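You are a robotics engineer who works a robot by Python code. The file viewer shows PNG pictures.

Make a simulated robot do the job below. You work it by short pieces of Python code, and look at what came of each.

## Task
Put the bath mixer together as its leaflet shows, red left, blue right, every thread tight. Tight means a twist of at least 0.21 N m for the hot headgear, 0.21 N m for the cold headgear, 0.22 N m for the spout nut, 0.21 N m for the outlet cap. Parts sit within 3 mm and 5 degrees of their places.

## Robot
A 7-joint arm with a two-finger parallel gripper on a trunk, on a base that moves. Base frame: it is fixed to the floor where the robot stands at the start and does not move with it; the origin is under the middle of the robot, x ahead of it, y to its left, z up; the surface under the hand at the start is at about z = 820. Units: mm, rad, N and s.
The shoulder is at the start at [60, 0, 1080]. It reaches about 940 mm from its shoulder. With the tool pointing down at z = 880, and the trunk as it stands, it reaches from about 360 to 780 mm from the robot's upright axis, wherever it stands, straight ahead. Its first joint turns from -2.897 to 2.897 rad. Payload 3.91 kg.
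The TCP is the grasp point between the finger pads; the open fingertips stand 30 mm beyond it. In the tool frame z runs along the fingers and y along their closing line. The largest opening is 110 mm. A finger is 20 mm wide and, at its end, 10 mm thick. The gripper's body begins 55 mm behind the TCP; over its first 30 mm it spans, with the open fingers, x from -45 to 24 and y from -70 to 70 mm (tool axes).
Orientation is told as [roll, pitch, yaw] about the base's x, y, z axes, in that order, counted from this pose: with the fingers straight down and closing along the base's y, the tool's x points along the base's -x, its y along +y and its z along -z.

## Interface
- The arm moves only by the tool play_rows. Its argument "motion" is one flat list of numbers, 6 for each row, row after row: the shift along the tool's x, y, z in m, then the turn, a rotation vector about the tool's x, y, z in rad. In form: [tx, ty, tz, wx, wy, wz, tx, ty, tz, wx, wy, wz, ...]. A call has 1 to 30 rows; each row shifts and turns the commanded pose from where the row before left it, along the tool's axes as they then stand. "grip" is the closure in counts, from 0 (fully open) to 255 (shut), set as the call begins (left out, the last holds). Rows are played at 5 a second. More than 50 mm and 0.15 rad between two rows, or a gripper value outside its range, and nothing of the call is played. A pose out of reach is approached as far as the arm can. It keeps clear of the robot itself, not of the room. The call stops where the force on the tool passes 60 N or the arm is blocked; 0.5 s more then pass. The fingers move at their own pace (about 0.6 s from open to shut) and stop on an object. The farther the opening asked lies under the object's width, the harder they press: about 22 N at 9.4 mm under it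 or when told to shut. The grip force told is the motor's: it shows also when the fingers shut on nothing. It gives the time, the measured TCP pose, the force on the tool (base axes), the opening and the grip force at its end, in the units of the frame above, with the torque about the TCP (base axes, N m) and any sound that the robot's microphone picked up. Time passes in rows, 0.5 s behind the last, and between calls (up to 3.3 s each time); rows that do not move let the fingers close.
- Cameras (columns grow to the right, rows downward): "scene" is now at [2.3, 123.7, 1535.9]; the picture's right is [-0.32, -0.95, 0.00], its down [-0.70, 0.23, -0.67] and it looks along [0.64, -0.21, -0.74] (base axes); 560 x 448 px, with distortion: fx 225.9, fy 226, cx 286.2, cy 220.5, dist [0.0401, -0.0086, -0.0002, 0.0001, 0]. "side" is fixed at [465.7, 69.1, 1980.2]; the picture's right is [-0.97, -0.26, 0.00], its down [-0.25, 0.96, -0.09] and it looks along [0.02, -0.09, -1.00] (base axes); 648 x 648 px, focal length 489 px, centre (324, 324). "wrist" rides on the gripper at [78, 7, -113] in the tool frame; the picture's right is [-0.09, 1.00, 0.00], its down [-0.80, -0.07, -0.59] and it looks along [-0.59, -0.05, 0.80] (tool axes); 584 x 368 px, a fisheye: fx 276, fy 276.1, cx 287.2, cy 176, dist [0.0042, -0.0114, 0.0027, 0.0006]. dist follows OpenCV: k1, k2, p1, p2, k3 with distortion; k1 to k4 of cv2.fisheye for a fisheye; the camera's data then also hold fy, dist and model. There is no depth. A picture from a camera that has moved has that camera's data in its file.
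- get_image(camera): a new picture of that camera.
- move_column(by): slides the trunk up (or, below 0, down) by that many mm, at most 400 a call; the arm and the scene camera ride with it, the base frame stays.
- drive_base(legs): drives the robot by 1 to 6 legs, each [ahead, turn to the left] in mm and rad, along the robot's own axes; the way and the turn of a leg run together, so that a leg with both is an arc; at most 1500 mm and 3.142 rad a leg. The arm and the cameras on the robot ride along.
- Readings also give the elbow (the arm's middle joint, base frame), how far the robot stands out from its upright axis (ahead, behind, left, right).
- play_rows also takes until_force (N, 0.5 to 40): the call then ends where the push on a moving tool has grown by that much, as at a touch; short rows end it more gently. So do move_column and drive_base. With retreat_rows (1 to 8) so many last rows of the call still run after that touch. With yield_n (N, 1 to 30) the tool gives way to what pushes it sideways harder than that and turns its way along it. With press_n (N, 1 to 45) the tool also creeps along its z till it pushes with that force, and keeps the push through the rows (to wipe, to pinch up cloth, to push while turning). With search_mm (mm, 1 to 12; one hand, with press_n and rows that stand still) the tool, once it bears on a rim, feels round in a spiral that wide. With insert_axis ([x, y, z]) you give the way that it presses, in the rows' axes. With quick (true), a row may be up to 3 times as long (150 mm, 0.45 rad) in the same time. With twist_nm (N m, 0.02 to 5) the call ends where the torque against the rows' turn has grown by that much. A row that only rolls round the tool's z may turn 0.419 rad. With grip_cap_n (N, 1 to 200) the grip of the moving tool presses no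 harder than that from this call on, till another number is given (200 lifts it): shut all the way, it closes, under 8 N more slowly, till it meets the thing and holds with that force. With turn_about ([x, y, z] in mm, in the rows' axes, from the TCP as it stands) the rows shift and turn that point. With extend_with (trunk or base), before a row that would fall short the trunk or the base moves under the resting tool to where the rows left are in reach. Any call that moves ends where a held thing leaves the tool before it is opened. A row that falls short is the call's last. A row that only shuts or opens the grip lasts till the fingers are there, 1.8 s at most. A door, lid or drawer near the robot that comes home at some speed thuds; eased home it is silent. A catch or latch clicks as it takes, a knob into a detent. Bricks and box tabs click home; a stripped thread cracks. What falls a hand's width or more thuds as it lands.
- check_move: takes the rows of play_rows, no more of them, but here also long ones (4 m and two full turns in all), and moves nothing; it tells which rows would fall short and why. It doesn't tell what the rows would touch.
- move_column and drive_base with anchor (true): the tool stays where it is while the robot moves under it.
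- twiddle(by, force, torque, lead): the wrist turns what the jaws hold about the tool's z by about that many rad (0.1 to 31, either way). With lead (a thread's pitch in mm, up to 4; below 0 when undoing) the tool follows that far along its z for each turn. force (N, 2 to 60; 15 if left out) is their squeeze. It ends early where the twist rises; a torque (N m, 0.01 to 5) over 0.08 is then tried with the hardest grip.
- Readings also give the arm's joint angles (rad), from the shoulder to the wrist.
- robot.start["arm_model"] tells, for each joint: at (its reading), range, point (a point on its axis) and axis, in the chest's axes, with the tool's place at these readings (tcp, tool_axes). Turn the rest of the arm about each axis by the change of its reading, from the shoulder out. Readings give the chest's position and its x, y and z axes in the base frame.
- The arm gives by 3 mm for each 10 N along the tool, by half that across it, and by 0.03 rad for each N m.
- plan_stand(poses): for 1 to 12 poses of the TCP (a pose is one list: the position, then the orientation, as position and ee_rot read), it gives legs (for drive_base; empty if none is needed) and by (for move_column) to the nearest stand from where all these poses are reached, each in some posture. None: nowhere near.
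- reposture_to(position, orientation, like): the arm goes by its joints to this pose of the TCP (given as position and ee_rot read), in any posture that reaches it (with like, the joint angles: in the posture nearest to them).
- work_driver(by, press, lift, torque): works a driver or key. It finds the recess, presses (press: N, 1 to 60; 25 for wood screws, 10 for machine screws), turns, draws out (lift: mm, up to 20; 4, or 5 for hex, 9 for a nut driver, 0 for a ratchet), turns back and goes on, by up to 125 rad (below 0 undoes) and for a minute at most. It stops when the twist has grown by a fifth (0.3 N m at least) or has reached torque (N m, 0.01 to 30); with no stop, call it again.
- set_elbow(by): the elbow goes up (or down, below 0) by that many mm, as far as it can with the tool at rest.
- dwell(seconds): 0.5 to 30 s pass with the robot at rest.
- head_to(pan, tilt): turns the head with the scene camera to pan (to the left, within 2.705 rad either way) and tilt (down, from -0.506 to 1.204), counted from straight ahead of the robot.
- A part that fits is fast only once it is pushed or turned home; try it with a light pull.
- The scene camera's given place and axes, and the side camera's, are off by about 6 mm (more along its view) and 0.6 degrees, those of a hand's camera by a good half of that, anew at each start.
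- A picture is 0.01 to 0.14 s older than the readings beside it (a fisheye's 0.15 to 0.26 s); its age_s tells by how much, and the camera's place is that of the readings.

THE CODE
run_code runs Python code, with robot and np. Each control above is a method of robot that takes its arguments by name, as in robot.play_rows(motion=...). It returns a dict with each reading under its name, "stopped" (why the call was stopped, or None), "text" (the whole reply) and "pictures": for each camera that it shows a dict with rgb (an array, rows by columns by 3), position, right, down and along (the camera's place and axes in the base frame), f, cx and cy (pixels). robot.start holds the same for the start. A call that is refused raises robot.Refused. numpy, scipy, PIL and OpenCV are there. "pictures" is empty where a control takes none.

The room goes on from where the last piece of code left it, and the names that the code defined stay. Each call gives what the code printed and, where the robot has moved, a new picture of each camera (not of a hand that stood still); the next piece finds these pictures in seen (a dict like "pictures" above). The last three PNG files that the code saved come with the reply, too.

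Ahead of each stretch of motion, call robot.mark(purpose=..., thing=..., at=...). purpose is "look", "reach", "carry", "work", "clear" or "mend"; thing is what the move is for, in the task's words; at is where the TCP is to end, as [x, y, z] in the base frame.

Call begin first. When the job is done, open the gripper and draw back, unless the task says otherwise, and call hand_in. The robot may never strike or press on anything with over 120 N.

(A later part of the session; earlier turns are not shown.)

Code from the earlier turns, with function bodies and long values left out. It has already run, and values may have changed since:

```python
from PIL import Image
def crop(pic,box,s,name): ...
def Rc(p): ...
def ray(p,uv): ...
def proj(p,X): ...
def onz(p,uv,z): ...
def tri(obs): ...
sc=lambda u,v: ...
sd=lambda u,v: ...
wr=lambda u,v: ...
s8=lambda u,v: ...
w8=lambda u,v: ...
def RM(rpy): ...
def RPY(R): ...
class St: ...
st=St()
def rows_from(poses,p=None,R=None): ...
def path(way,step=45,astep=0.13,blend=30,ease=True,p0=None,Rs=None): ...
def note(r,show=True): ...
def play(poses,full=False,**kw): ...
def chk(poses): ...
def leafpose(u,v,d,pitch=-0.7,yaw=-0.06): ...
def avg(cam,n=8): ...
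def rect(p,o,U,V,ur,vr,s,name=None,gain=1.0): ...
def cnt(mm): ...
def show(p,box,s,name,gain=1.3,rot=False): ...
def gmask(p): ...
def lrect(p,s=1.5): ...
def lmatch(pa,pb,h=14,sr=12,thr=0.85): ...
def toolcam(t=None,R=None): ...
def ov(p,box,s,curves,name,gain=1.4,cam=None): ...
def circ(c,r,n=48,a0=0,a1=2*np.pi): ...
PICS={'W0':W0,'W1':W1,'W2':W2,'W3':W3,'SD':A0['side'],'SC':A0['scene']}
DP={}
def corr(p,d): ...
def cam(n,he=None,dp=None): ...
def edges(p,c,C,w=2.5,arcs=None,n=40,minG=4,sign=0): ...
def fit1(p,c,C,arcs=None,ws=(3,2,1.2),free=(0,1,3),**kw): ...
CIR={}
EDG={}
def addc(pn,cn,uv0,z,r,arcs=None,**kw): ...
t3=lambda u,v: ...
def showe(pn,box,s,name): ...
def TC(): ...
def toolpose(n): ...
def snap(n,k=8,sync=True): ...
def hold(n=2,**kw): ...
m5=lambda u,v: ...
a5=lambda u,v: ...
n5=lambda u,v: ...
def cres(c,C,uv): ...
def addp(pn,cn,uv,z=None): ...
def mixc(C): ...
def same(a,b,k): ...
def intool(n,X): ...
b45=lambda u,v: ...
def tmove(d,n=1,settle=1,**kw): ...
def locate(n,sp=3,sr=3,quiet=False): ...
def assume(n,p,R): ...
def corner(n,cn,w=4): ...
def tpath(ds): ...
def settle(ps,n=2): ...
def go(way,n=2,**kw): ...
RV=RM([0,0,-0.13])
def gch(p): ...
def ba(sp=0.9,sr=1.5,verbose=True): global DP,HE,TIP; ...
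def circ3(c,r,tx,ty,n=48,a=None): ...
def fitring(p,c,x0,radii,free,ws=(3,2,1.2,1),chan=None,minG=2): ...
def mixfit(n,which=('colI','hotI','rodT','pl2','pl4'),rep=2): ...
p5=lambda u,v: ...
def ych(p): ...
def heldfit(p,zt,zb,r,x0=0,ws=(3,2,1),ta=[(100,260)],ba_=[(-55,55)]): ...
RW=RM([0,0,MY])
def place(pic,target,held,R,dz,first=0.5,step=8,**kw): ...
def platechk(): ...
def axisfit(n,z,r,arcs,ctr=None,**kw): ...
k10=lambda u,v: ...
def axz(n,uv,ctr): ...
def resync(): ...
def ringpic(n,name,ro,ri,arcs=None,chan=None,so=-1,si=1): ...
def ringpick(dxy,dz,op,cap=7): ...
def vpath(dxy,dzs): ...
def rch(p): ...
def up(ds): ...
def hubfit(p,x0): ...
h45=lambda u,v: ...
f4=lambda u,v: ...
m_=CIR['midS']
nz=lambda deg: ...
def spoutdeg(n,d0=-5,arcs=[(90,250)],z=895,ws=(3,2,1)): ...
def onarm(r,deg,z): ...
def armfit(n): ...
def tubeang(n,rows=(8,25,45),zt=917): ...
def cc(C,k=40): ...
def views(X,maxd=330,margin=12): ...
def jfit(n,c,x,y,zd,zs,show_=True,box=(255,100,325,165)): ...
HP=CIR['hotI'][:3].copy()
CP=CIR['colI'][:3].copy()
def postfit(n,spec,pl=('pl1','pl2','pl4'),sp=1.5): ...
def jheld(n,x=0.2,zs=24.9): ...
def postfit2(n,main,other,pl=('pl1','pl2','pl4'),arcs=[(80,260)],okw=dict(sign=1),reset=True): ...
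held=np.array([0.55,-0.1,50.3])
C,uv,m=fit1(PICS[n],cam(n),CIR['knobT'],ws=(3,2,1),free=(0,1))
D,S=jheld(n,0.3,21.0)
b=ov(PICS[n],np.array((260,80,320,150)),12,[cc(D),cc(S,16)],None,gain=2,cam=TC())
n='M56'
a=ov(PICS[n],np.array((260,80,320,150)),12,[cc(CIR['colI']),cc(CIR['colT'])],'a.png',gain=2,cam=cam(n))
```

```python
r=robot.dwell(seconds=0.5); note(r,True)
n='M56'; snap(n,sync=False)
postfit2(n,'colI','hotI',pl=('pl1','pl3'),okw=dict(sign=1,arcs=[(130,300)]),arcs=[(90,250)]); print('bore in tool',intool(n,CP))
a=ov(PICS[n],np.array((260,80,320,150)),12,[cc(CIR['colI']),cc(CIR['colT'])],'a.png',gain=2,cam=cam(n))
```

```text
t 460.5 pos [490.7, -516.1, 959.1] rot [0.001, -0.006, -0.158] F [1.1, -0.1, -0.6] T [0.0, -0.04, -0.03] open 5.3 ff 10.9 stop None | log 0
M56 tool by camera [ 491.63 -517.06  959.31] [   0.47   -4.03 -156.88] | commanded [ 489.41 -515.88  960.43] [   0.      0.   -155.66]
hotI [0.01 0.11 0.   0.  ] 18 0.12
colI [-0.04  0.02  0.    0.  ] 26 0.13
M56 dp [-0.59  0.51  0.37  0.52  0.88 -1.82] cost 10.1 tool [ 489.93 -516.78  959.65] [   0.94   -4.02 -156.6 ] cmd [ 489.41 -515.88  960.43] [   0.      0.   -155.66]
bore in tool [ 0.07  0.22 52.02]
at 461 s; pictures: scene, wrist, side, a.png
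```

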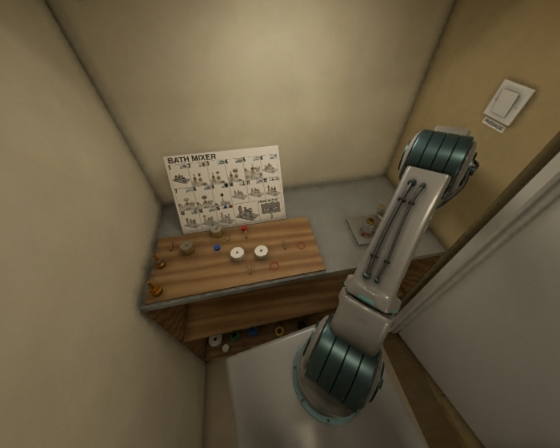

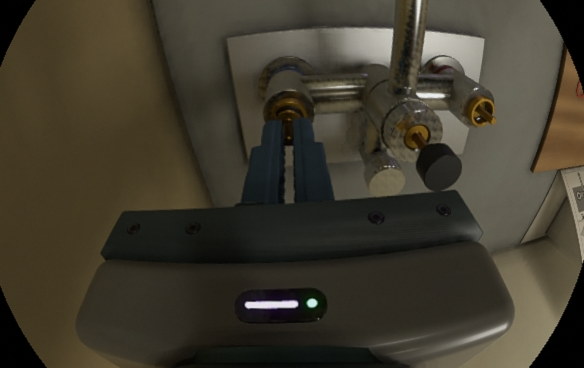

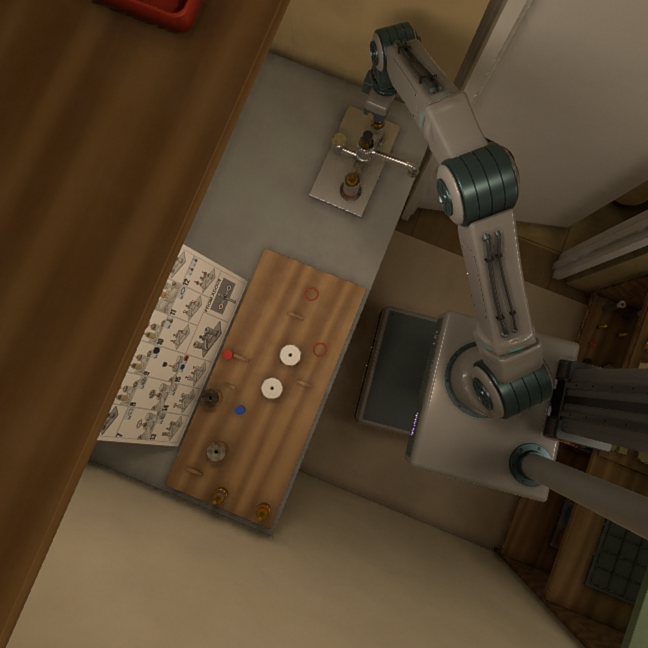

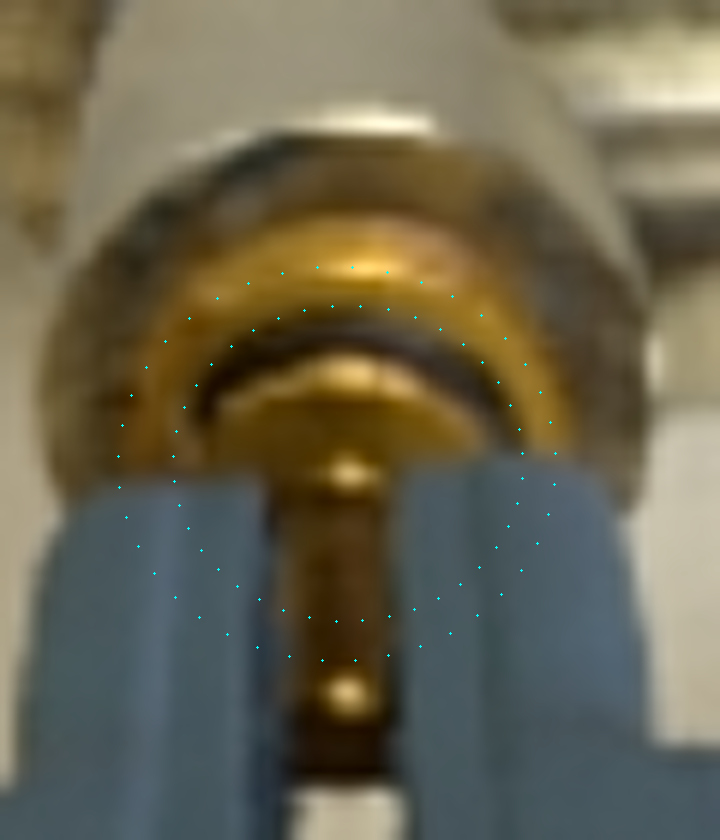

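```python
r=play(vpath((-0.35,0.2),[1.2,1.8,2.5,3,3,2.5,2,1.5,1.2,1.2,1.2,1.2]),until_force=3)
n='M57'; snap(n,sync=False)
postfit2(n,None,'hotI',pl=('pl1','pl3'),okw=dict(sign=1,arcs=[(130,300)])); print('bore in tool',intool(n,CP))
show(PICS[n],(230,70,350,180),8,'a.png',2);
```

```text
t 463.2 pos [490.8, -516.3, 941.4] rot [0.002, -0.006, -0.158] F [0.5, 0.5, 0.9] T [0.03, 0.01, 0.0] open 5.3 ff 10.9 stop stopped in row 11: the force on the tool changed by as much as was asked; the commanded pose now lies on the row's line, as far along as the tool got | log 0
  >> ["joints allow a turn about the tool's z of: [4.363, -2.618]", "stopped in row 11: the force on the tool changed by as much as was asked; the commanded pose now lies on the row's line, as far along as the tool got"]
M57 tool by camera [ 489.66 -517.81  941.96] [   1.49   -4.29 -159.44] | commanded [ 490.8 -516.3  941.4] [   2.   -6. -158.]
hotI [-0.02  0.04  0.    0.  ] 18 0.16
M57 dp [ 0.81 -0.59 -0.24  0.58  1.94 -0.81] cost 8.7 tool [ 489.26 -516.6   941.76] [   2.6    -3.81 -157.64] cmd [ 490.8 -516.3  941.4] [   2.   -6. -158.]
bore in tool [-0.7   0.1  34.14]
at 463 s; pictures: scene, wrist, side, a.png
```

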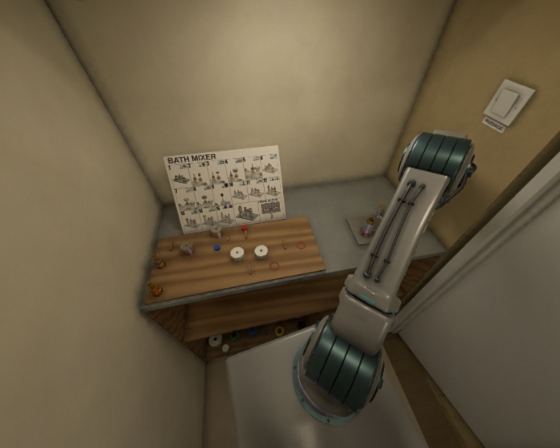

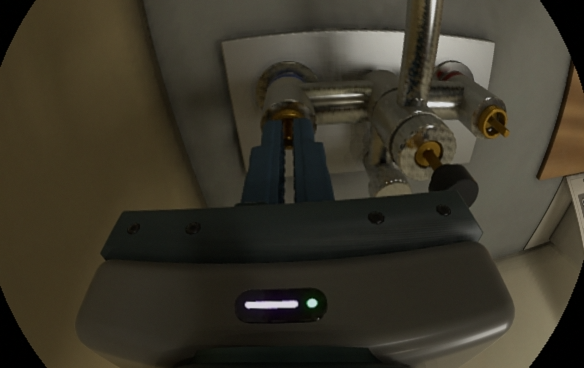

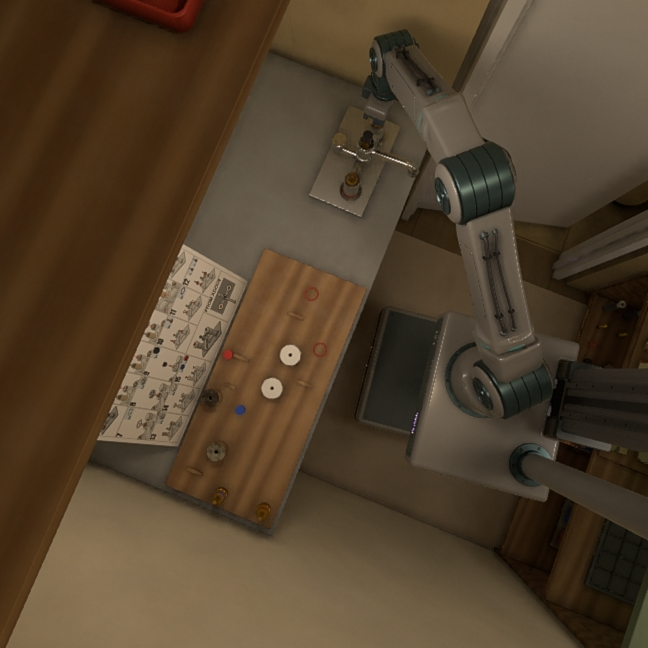

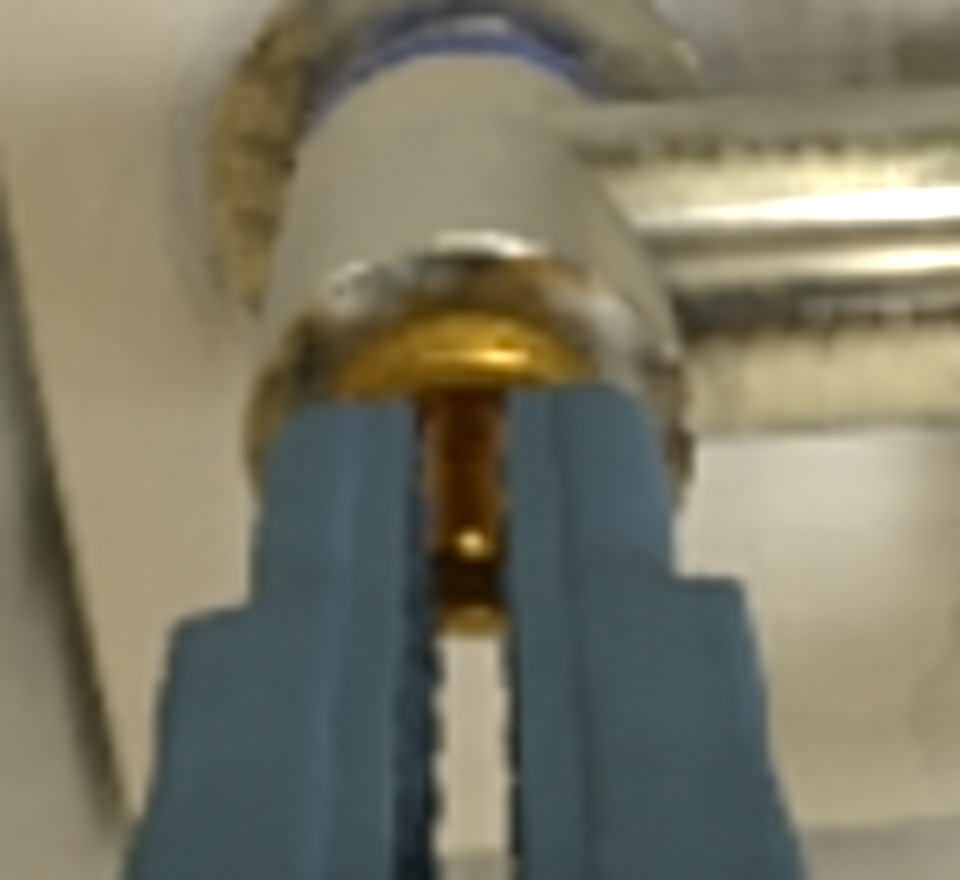

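```python
st.p,st.R=toolpose('M57')
robot.mark(purpose='clear',thing='second brass jumper',at=[489,-516,975])
p0=st.p.copy()
r=play([(p0,st.R.copy()),(p0+[0,0,2],st.R.copy())],grip=cnt(18),grip_cap_n=200)
J=CIR['rr1']; print(J, CIR['rr2'])
robot.mark(purpose='reach',thing='first red washer',at=list(np.r_[J[:2],860.]))
w=[(p0+[0,0,35],None),(np.r_[462,-470,1020],None),(np.r_[470,-380,1020],RV),(np.r_[J[:2]+[-3,-14],910],RV),(np.r_[J[:2],876],RV)]
P=settle(path(w,step=44,blend=15),3); print(len(P))
r=play(P[:6]); r=play(P[6:],grip=cnt(44))
n='P15'; snap(n,sync=False)
show(PICS[n],(230,70,350,180),8,'a.png',1.8);
```

```text
t 464.1 pos [489.1, -514.5, 943.4] rot [0.002, -0.006, -0.158] F [0.6, 0.3, -0.7] T [0.0, -0.02, 0.0] open 18.0 ff 0.1 stop None | log 0
  >> ["joints allow a turn about the tool's z of: [4.363, -2.618]"]
[ 541.8  -100.11  831.79   17.16] [487.98  22.85 831.79  17.15]
16
t 465.8 pos [482.7, -331.3, 999.6] rot [-0.008, -0.003, -0.128] F [0.6, 0.0, 0.4] T [0.02, 0.04, 0.0] open 18.0 ff 0.1 stop None | log 0
  >> ["joints allow a turn about the tool's z of: [4.538, -3.316]"]
t 467.8 pos [541.4, -99.3, 873.6] rot [-0.008, -0.003, -0.128] F [0.3, -0.6, -0.7] T [0.01, -0.04, 0.03] open 44.1 ff 0.0 stop None | log 0
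  >> ['mean force: [0.21, 0.11, -0.06]', "joints allow a turn about the tool's z of: [4.189, -3.84]"]
P15 tool by camera [543.2  -98.71 874.09] [  -6.33   -1.47 -128.39] | commanded [ 541.8  -100.11  876.  ] [   0.    0. -130.]
at 468 s; pictures: scene, wrist, side, a.png
```

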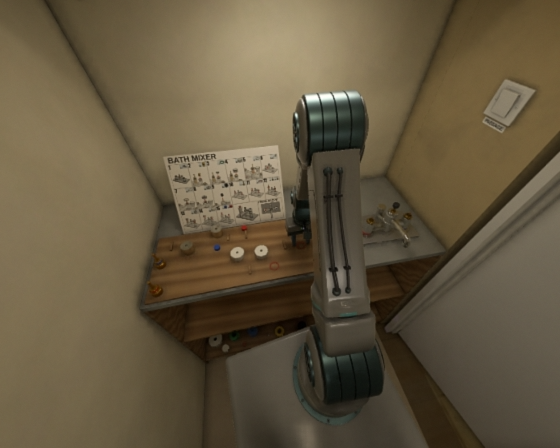

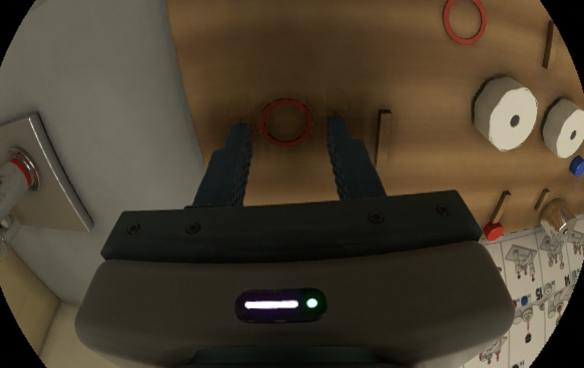

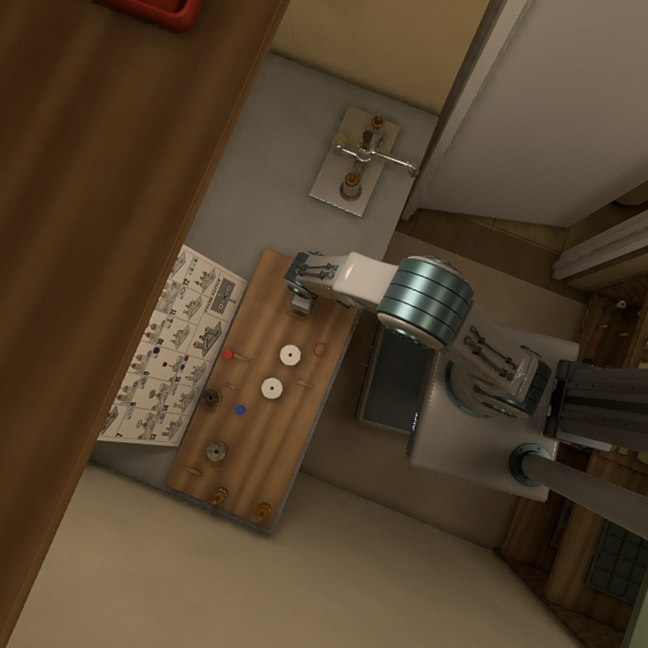

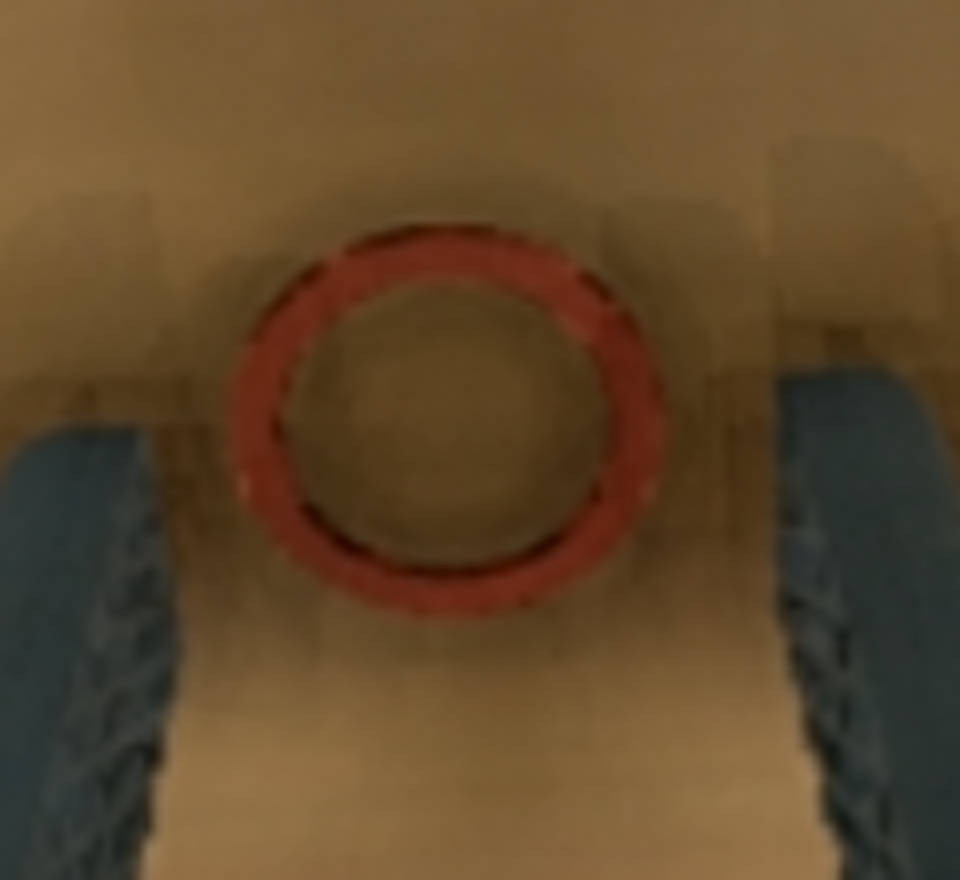

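```python
n='P15'
x,m,cn=fitring(PICS[n],cam(n),[J[0],J[1],831.8,0,0],[(17.15,-1,None,0),(12.8,1,None,0)],[0,1],chan=rch); print(x,m,cn)
t=intool(n,x[:3]); print(t)
st.p,st.R=toolpose(n)
q=np.r_[x[:2],863.0]
P=[(st.p+(q-st.p)*np.array([0.7,0.7,0.45]),RV),(st.p+(q-st.p)*np.array([1,1,0.8]),RV),(q,RV)]+[(q-[0,0,1.7*(i+1)],RV) for i in range(4)]
r=play(P,until_force=3)
r=play(tpath([[0,0,1.0]]+[[0,0,0]]*4),grip=255,grip_cap_n=7)
n='G11'; snap(n,sync=False)
def redheld(n,x0=0,z=28.0,free=[0,1]):
    x,m,cn=fitring(PICS[n],TC(),[x0,0,z,0,0],[(17.15,-1,[(-50,50),(130,230)],0),(12.8,1,None,0)],free,chan=rch); print('held',x,round(m,2),cn); return x
x=redheld(n); redheld(n,x[0],free=[0,1,3,4])
ov(PICS[n],np.array((230,80,350,180)),8,[cc(np.r_[x[:3],17.15]),cc(np.r_[x[:3],12.8])],'a.png',gain=2,cam=TC());
```

```text
[ 541.61 -100.46  831.8     0.      0.  ] 0.12664433670815167 [40, 40]
[ 1.42 -1.67 42.3 ]
t 469.7 pos [542.9, -100.7, 859.3] rot [0.003, 0.004, -0.13] F [0.3, 0.0, -0.4] T [0.02, -0.02, 0.03] open 44.1 ff 0.0 stop stopped in row 7: the force on the tool changed by as much as was asked; the commanded pose now lies on the row's line, as far along as the tool got | log 0
  >> ["joints allow a turn about the tool's z of: [4.189, -3.84]", "stopped in row 7: the force on the tool changed by as much as was asked; the commanded pose now lies on the row's line, as far along as the tool got"]
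t 470.8 pos [540.5, -101.4, 859.6] rot [0.0, 0.001, -0.128] F [0.7, 0.6, 4.2] T [-0.03, 0.02, 0.03] open 32.8 ff 6.5 stop None | log 0
  >> ['mean force: [0.29, -0.73, 3.15]', "joints allow a turn about the tool's z of: [4.189, -3.84]"]
G11 tool by camera [ 541.22 -100.92  859.83] [  -0.49    0.04 -128.2 ] | commanded [ 542.9 -100.7  858.3] [   3.    4. -130.]
held [ 0.24 -0.04 28.    0.    0.  ] 0.24 [23, 39]
held [ 0.23 -0.02 28.    0.01  0.02] 0.13 [23, 39]
at 471 s; pictures: scene, wrist, side, a.png
```

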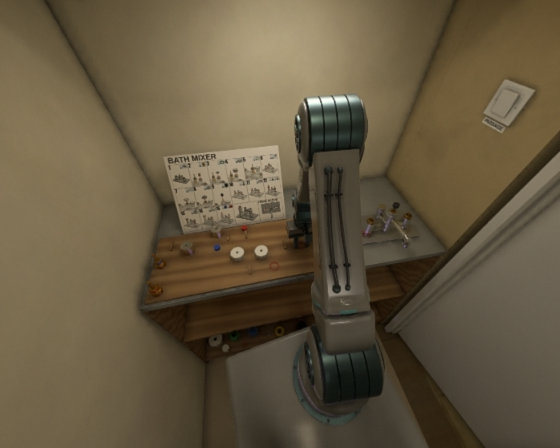

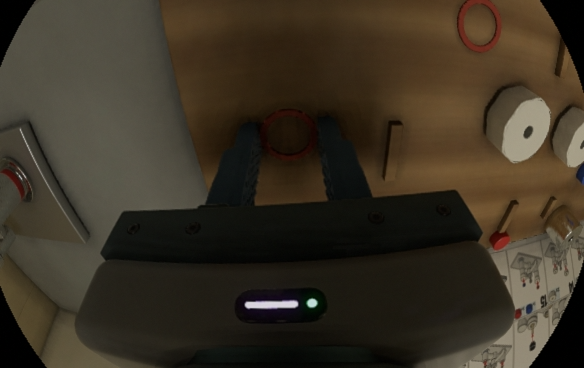

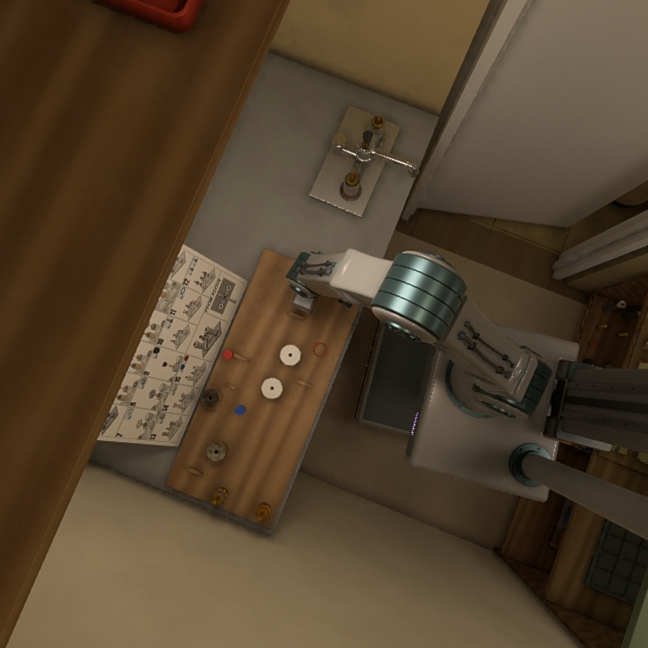

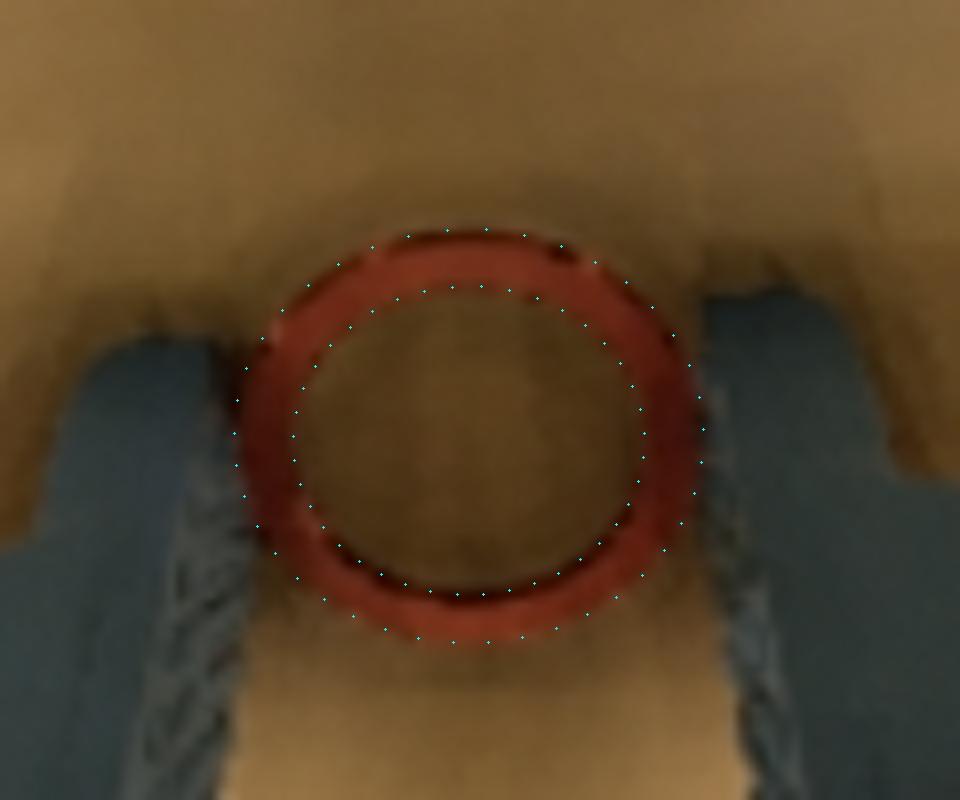

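```python
st.p,st.R=toolpose('G11'); st.p[2]-=1.0
tg=np.r_[HP[:2],907.6+30+9]
robot.mark(purpose='carry',thing='first red washer onto the hot post',at=list(np.r_[HP[:2],930.]))
p0=st.p.copy()
w=[(p0+[0,0,30],RV),(np.r_[525,-260,965],None),(np.r_[HP[:2]+[0,3],976],RW),(tg,RW)]
r=go(w,n=3,step=36,blend=15)
n='M58'; snap(n,sync=False)
x=redheld(n,z=29); redheld(n,x[0],z=29,free=[0,1,3,4])
show(PICS[n],(230,70,350,180),8,'a.png',1.8);
```

```text
t 473.7 pos [514.0, -369.3, 946.9] rot [0.006, 0.002, -0.158] F [0.3, 0.5, 0.0] T [0.05, 0.01, 0.02] open 32.8 ff 6.3 stop None | log 0
  >> ['mean force: [0.1, -0.03, -0.43]', "joints allow a turn about the tool's z of: [4.363, -3.142]"]
M58 tool by camera [ 513.63 -370.01  946.74] [   6.84    1.75 -156.85] | commanded [ 513.53 -368.26  946.6 ] [   0.      0.   -155.66]
held [-0.25 -0.03 29.    0.    0.  ] 0.13 [20, 30]
held [-0.34 -0.05 29.   -0.    0.01] 0.24 [20, 35]
at 474 s; pictures: scene, wrist, side, a.png
```

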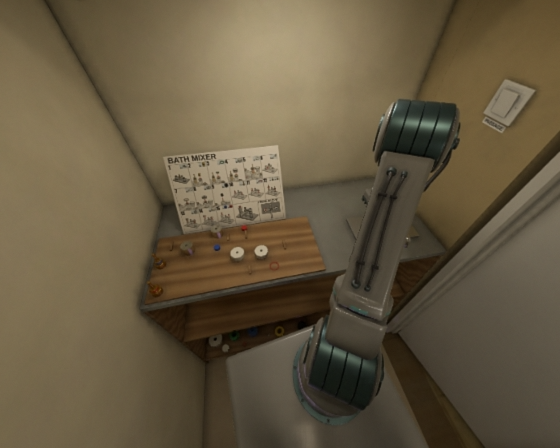

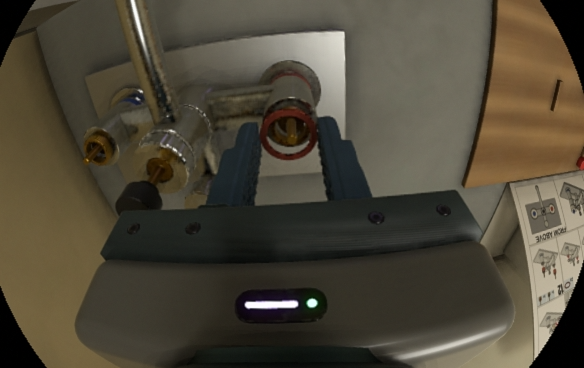

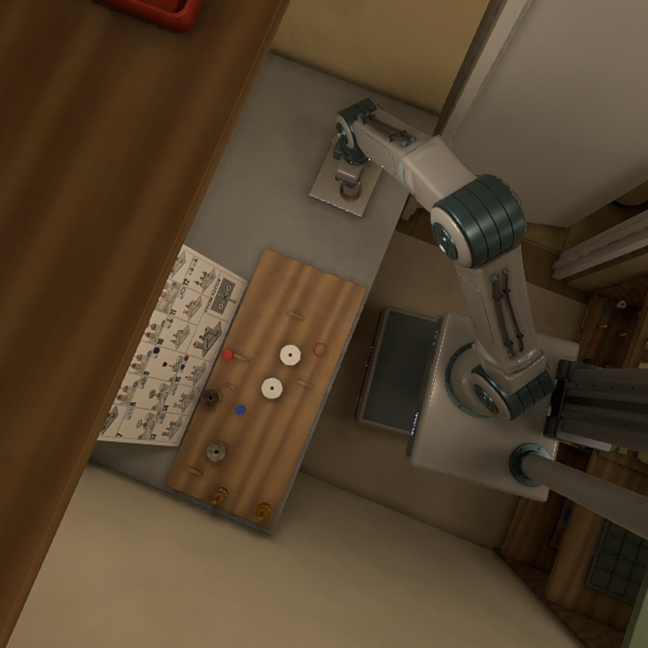

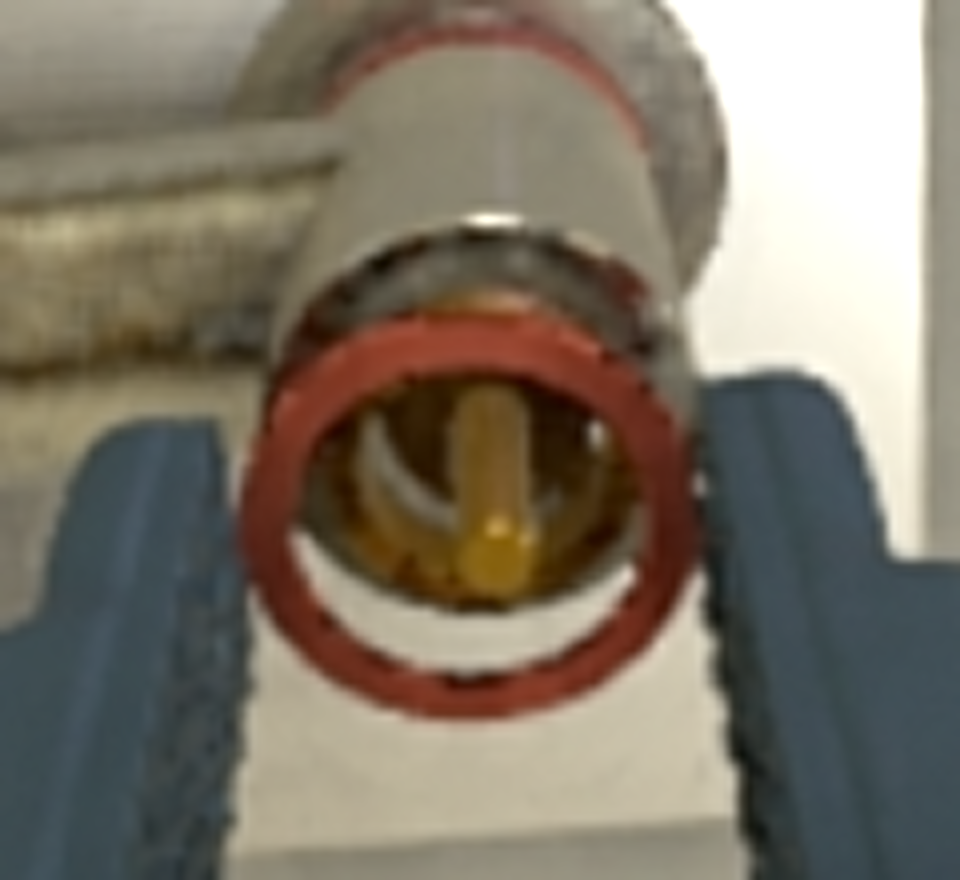

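```python
for k,P_,arc in(('M50',HP,[(80,260)]),('M51',HP,[(80,260)]),('M54',CP,[(80,260)]),('M56',CP,[(80,260)]),('M47',HP,None),('M45',HP,None),('M45',CP,None)):
    C,uv,m=fit1(PICS[k],cam(k),np.r_[P_[:2],901,17.3],arc,ws=(3,2,1),free=(2,3),n=60); print(k,C,len(uv),round(m,2))
n='M58'
postfit2(n,None,'colI',pl=('pl1','pl2','pl4'),okw=dict(sign=1,arcs=[(60,230)])); print('bore in tool',intool(n,HP))
for k in('pl1','pl2','pl4'): print(k,EDG[n,k][0]-proj(cam(n),CIR[k][None,:3])[0])
ov(PICS[n],np.array((230,70,350,180)),8,[cc(CIR['hotI']),cc(CIR['hotT']),cc(np.r_[HP[:2],901,17.3]),cc(np.r_[HP[:2],921.6,2.95],16)],'a.png',gain=1.8,cam=cam(n));
```

```text
M50 [ 513.53 -368.26  900.45   17.56] 27 0.22
M51 [ 513.53 -368.26  901.54   17.61] 27 0.19
M54 [ 490.11 -516.54  901.08   17.61] 31 0.11
M56 [ 490.11 -516.54  901.43   17.53] 29 0.21
M47 [ 513.53 -368.26  899.49   17.93] 50 0.22
M45 [ 513.53 -368.26  899.34   17.77] 42 0.26
M45 [ 490.11 -516.54  899.79   16.89] 29 0.29
colI [ 0.06 -0.03  0.    0.  ] 19 0.22
M58 dp [ 0.49 -1.34 -1.16 -0.01  0.57 -2.  ] cost 18.8 tool [ 512.05 -369.04  946.89] [   6.12    1.8  -154.91] cmd [ 513.53 -368.26  946.6 ] [   0.      0.   -155.66]
bore in tool [-1.41  0.76 39.27]
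pl1 [0.11 0.96]
pl2 [ 0.12 -0.13]
pl4 [-0.21 -3.04]
at 474 s; pictures: a.png
```

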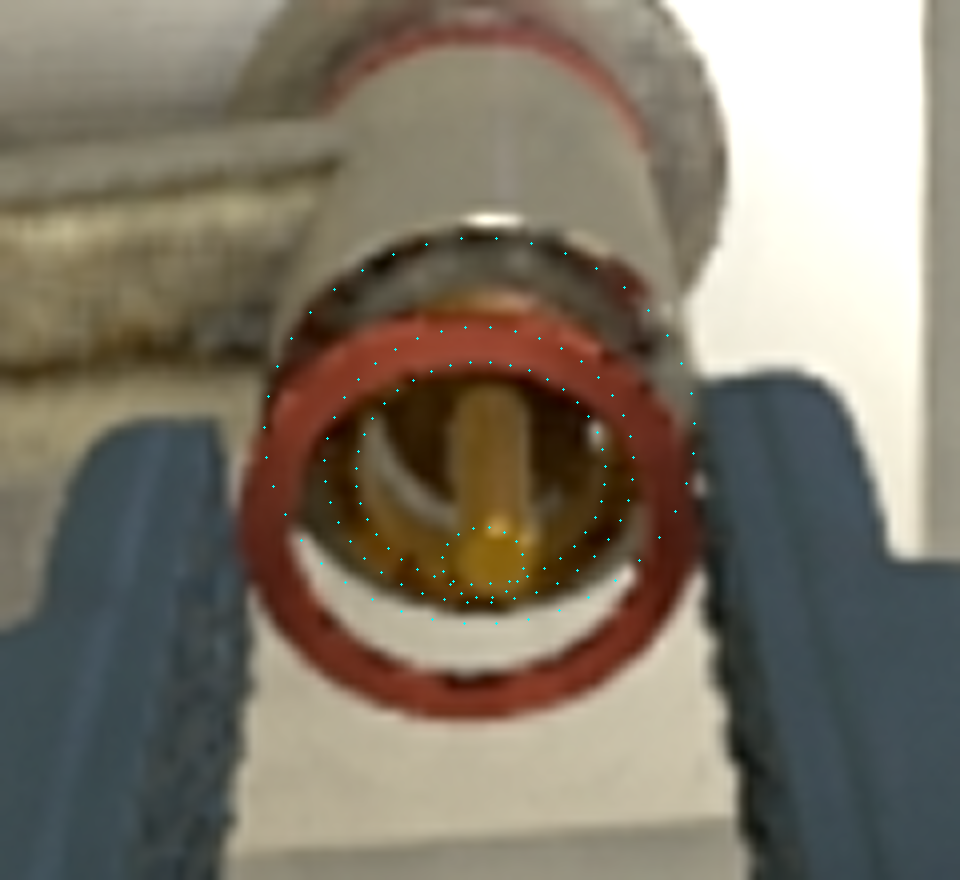

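```python
CIR['hotS']=np.r_[HP[:2],900.4,17.5]; CIR['colS']=np.r_[CP[:2],900.4,17.5]
def genfit(n,pl,feats,sp=1.2,draw=None,box=(230,70,350,180),s=8):
    DP[n]=np.zeros(6)
    for k in [k for k in EDG if k[0]==n]: EDG.pop(k)
    for it in range(3):
        for k in pl: addp(n,k,corner(n,k,5 if it==0 else 4))
        if it==0 and pl: locate(n,sp,1.5,quiet=True)
        for k,kw in feats.items():
            kw=dict(kw); ch=kw.pop('ch',None); p=ch(PICS[n]) if ch else PICS[n]
            C,uv,m=fit1(p,cam(n),CIR[k],ws=(3,2,1) if it==0 else (1.5,1),free=(0,1),n=60,**kw); EDG[n,k]=uv
            if it==2: print(' ',k,(C-CIR[k])[:2],len(uv),round(m,2))
        locate(n,sp,1.5,quiet=it<2)
    print('  corners',[(k,(EDG[n,k][0]-proj(cam(n),CIR[k][None,:3])[0]).round(1)) for k in pl])
    if draw: ov(PICS[n],np.array(box),s,[cc(CIR[k]) if isinstance(k,str) else cc(k) for k in draw],'a.png',gain=1.8,cam=cam(n))
genfit('M58',('pl1','pl2'),dict(colI=dict(ch=ych,sign=1,arcs=[(60,230)]),hotS=dict(arcs=[(125,215),(-55,35)])),draw=['hotS','hotI','hotT'])
print(intool('M58',HP))
```

```text
colI [ 0.07 -0.09] 29 0.25
  hotS [-0.03  0.1 ] 31 0.14
M58 dp [ 0.2  -0.76 -0.91  0.53  0.61  1.2 ] cost 15.9 tool [ 512.53 -369.43  946.99] [   8.09    2.18 -157.45] cmd [ 513.53 -368.26  946.6 ] [   0.      0.   -155.66]
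  corners [('pl1', array([0.2, 1.7])), ('pl2', array([ 0., -0.]))]
[-0.89  1.   39.37]
at 474 s; pictures: a.png
```

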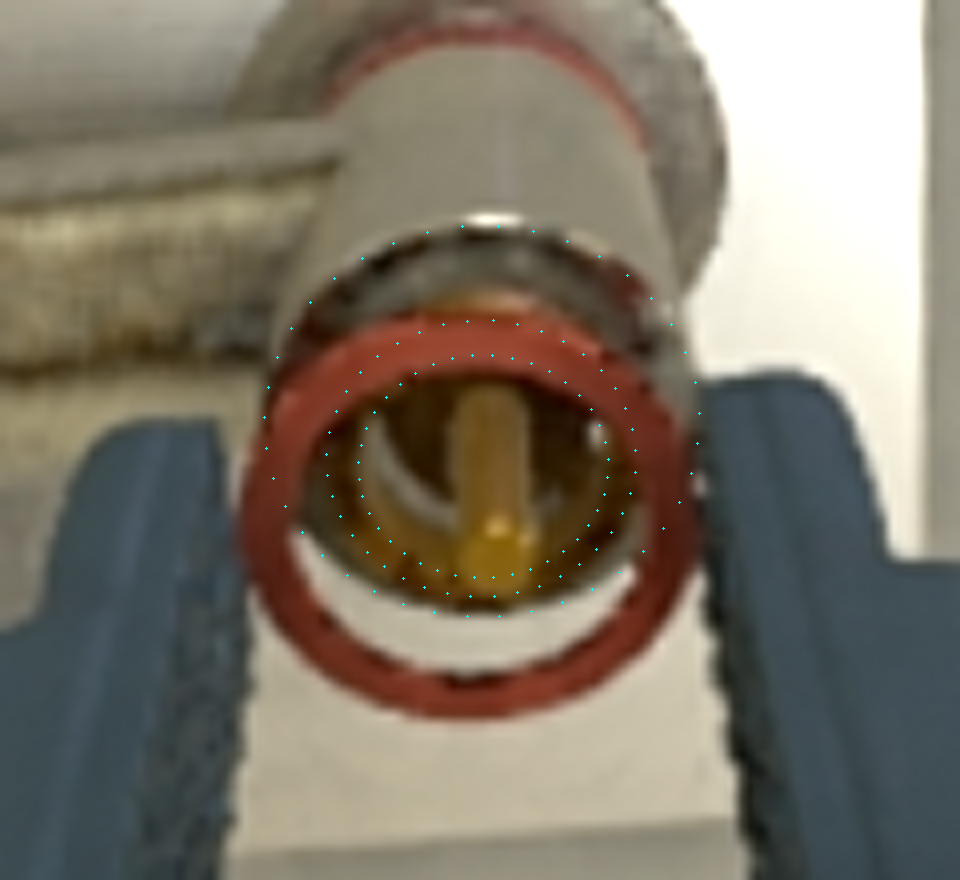

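```python
held=np.array([-0.3,-0.03,30.0])
r=place('M58',HP,held,RW,2.0)
n='M59'; snap(n,sync=False)
genfit(n,('pl1','pl2'),dict(colI=dict(ch=ych,sign=1,arcs=[(60,230)]),hotS=dict(arcs=[(125,215),(-35,15)])),draw=['hotS','hotI','hotT'])
print(intool(n,HP)); x=redheld(n,z=29)
```

```text
t 474.6 pos [513.6, -366.0, 940.3] rot [0.0, 0.004, -0.157] F [-0.1, -0.3, 0.7] T [0.01, 0.0, -0.04] open 32.8 ff 6.2 stop None | log 0
  >> ['mean force: [0.11, 0.19, -0.04]', "joints allow a turn about the tool's z of: [4.363, -3.142]"]
M59 tool by camera [ 514.33 -367.97  938.75] [  -3.      3.8  -156.91] | commanded [ 513.24 -368.18  939.62] [   0.      0.   -155.66]
  colI [ 0.04 -0.11] 29 0.25
  hotS [-0.04  0.04] 23 0.34
M59 dp [ 0.4  -0.22 -2.19  0.17  0.97  1.79] cost 19.6 tool [ 513.02 -367.07  940.37] [  -1.15    3.81 -157.77] cmd [ 513.24 -368.18  939.62] [   0.      0.   -155.66]
  corners [('pl1', array([0.3, 1.5])), ('pl2', array([0., 0.]))]
[-0.82 -1.06 32.75]
held [-0.31  0.06 29.    0.    0.  ] 0.19 [21, 36]
at 475 s; pictures: scene, wrist, side, a.png
```

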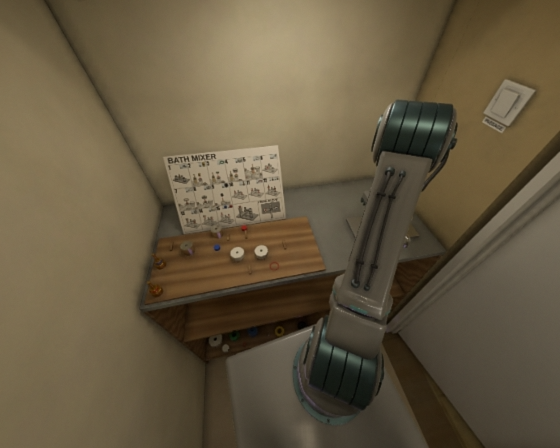

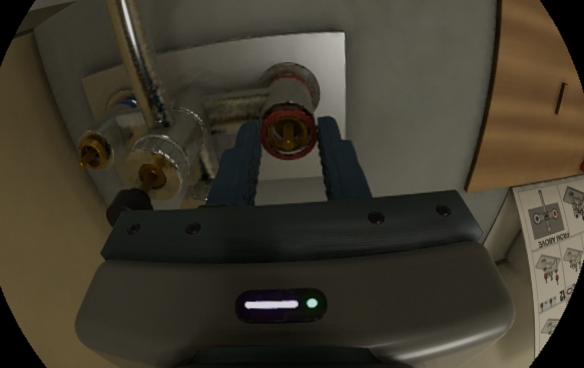

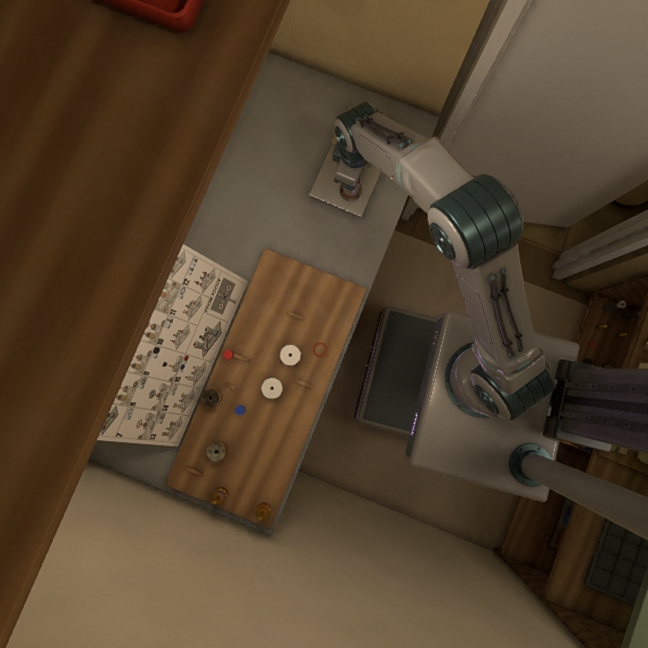

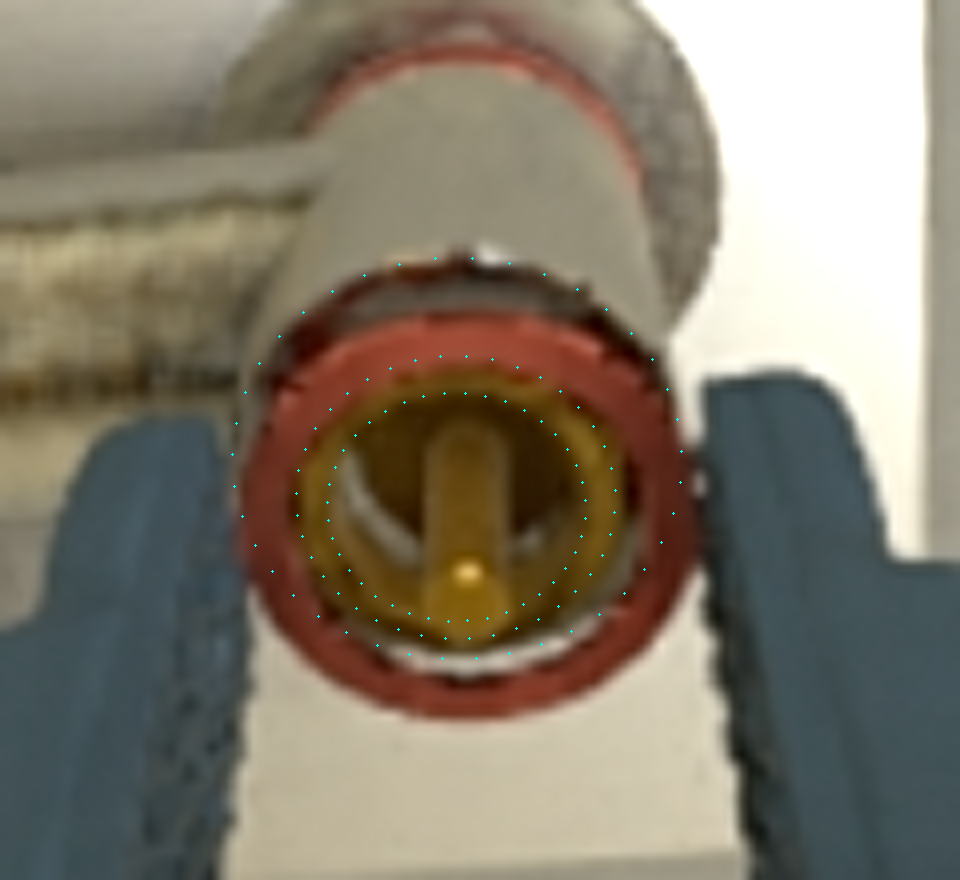

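```python
r=play(settle(tpath([[-0.45,-0.75,0.8]]),3))
n='M60'; snap(n,sync=False)
genfit(n,('pl1','pl2'),dict(colI=dict(ch=ych,sign=1,arcs=[(60,230)]),hotS=dict(arcs=[(125,215)]),hotI=dict(ch=ych,sign=1,arcs=[(90,250)])),draw=['hotS','hotI','hotT'])
print(intool(n,HP)); x=redheld(n,z=29)
```

```text
t 475.5 pos [514.7, -369.1, 938.3] rot [-0.002, 0.004, -0.157] F [0.4, 0.4, -0.4] T [0.01, -0.03, 0.01] open 32.8 ff 6.8 stop None | log 0
  >> ['mean force: [-0.26, -0.09, 0.15]', "joints allow a turn about the tool's z of: [4.363, -3.142]"]
M60 tool by camera [ 514.97 -369.54  937.91] [  -0.21    3.96 -156.65] | commanded [ 513.57 -368.99  938.82] [   0.      0.   -155.66]
  colI [0.02 0.02] 29 0.23
  hotS [-0.03  0.12] 16 0.16
  hotI [ 0.01 -0.09] 27 0.13
M60 dp [ 0.55 -0.41 -1.83  0.71 -0.41 -0.55] cost 18.6 tool [ 513.64 -368.7   939.09] [  -0.79    4.73 -156.45] cmd [ 513.57 -368.99  938.82] [   0.      0.   -155.66]
  corners [('pl1', array([0.4, 1.4])), ('pl2', array([ 0., -0.]))]
[ 0.03  0.44 31.47]
held [-0.3  -0.05 29.    0.    0.  ] 0.16 [21, 36]
at 476 s; pictures: scene, wrist, side, a.png
```

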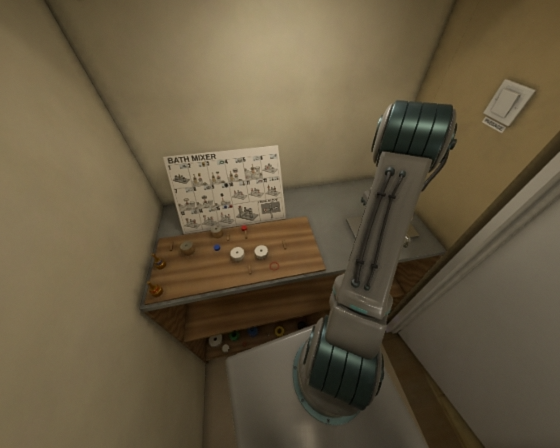

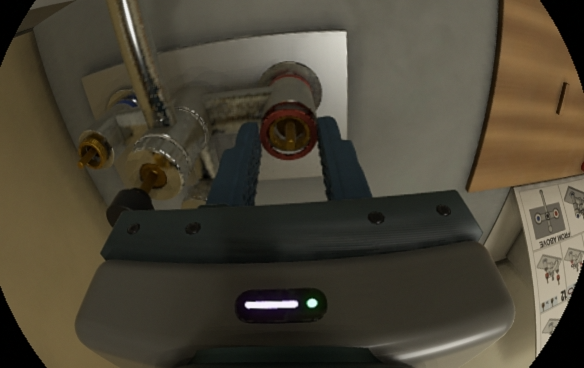

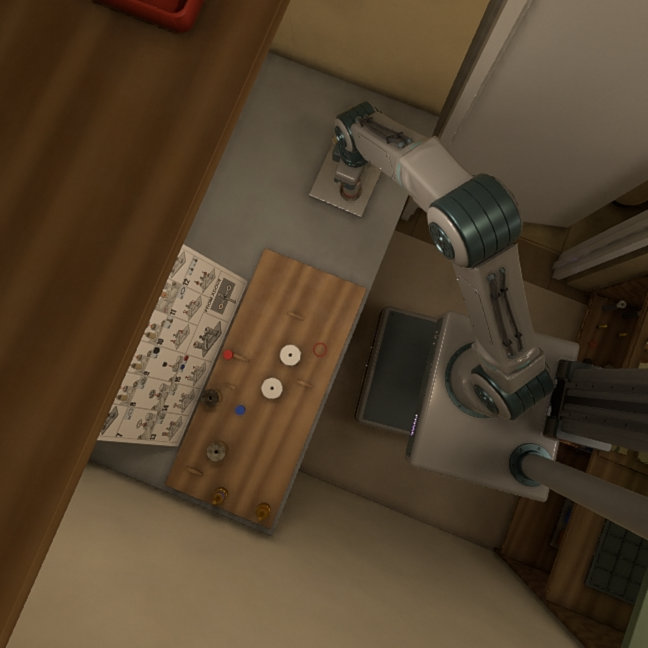

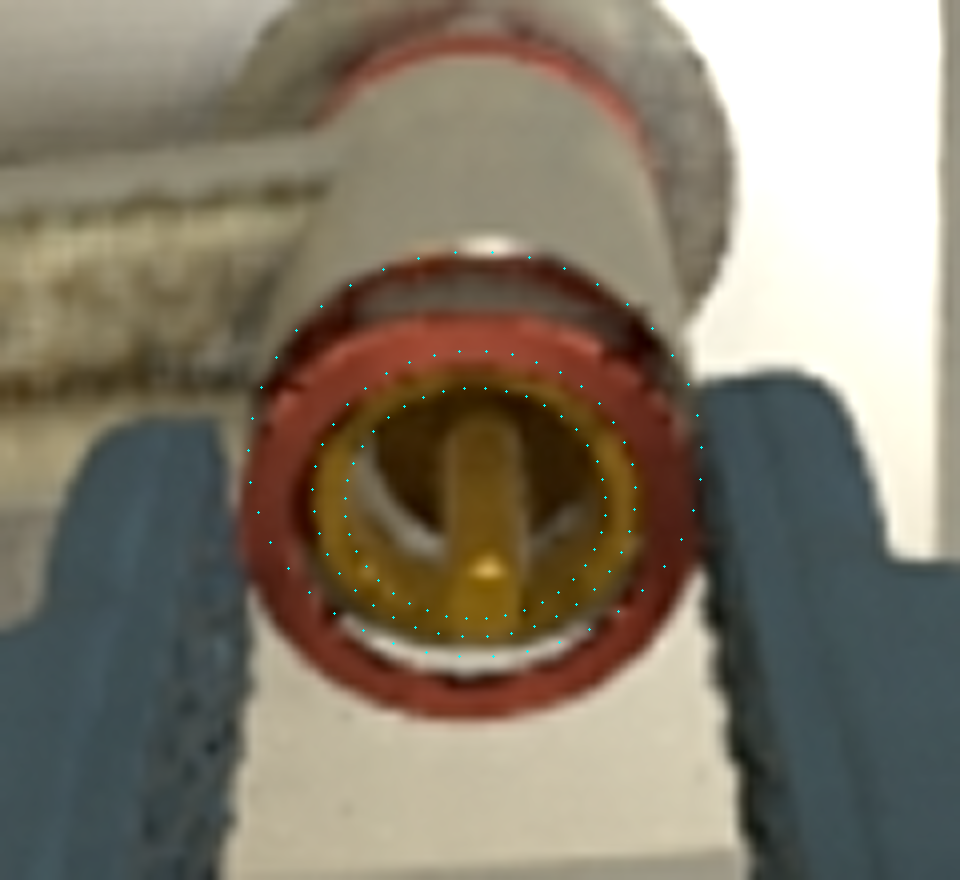

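```python
r=play(vpath((0.15,0.2),[0.6,1,1,1.2,1.2,1.2,1.2,1.2,1.2,1.2,1.2]),until_force=2.5)
n='M61'; snap(n,sync=False)
genfit(n,('pl1','pl2'),dict(colI=dict(ch=ych,sign=1,arcs=[(60,230)]),hotI=dict(ch=ych,sign=1,arcs=[(90,250)])),draw=['hotS','hotI','hotT'])
print(intool(n,HP)); x=redheld(n,z=29); redheld(n,x[0],z=29,free=[0,1,3,4])
```

```text
t 477.9 pos [513.3, -367.6, 930.0] rot [0.0, 0.004, -0.157] F [0.0, 0.2, -0.1] T [0.03, 0.02, 0.02] open 32.8 ff 6.0 stop stopped in row 9: the force on the tool changed by as much as was asked; the commanded pose now lies on the row's line, as far along as the tool got | log 0
  >> ["joints allow a turn about the tool's z of: [4.363, -3.142]", "stopped in row 9: the force on the tool changed by as much as was asked; the commanded pose now lies on the row's line, as far along as the tool got"]
M61 tool by camera [ 513.61 -368.98  930.64] [  -1.9     2.59 -155.75] | commanded [ 513.3 -367.6  930. ] [   0.    4. -157.]
  colI [-0.01 -0.04] 29 0.12
  hotI [-0.04  0.01] 21 0.11
M61 dp [ 0.74 -0.37 -0.52  0.92  0.42  0.21] cost 8.2 tool [ 513.11 -368.03  930.77] [  -1.36    3.46 -155.67] cmd [ 513.3 -367.6  930. ] [   0.    4. -157.]
  corners [('pl1', array([0. , 1.2])), ('pl2', array([ 0., -0.]))]
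[-0.53 -0.13 23.14]
held [-0.39 -0.04 29.    0.    0.  ] 0.32 [22, 25]
held [-0.42 -0.05 29.    0.02  0.01] 0.35 [22, 26]
at 478 s; pictures: scene, wrist, side, a.png
```

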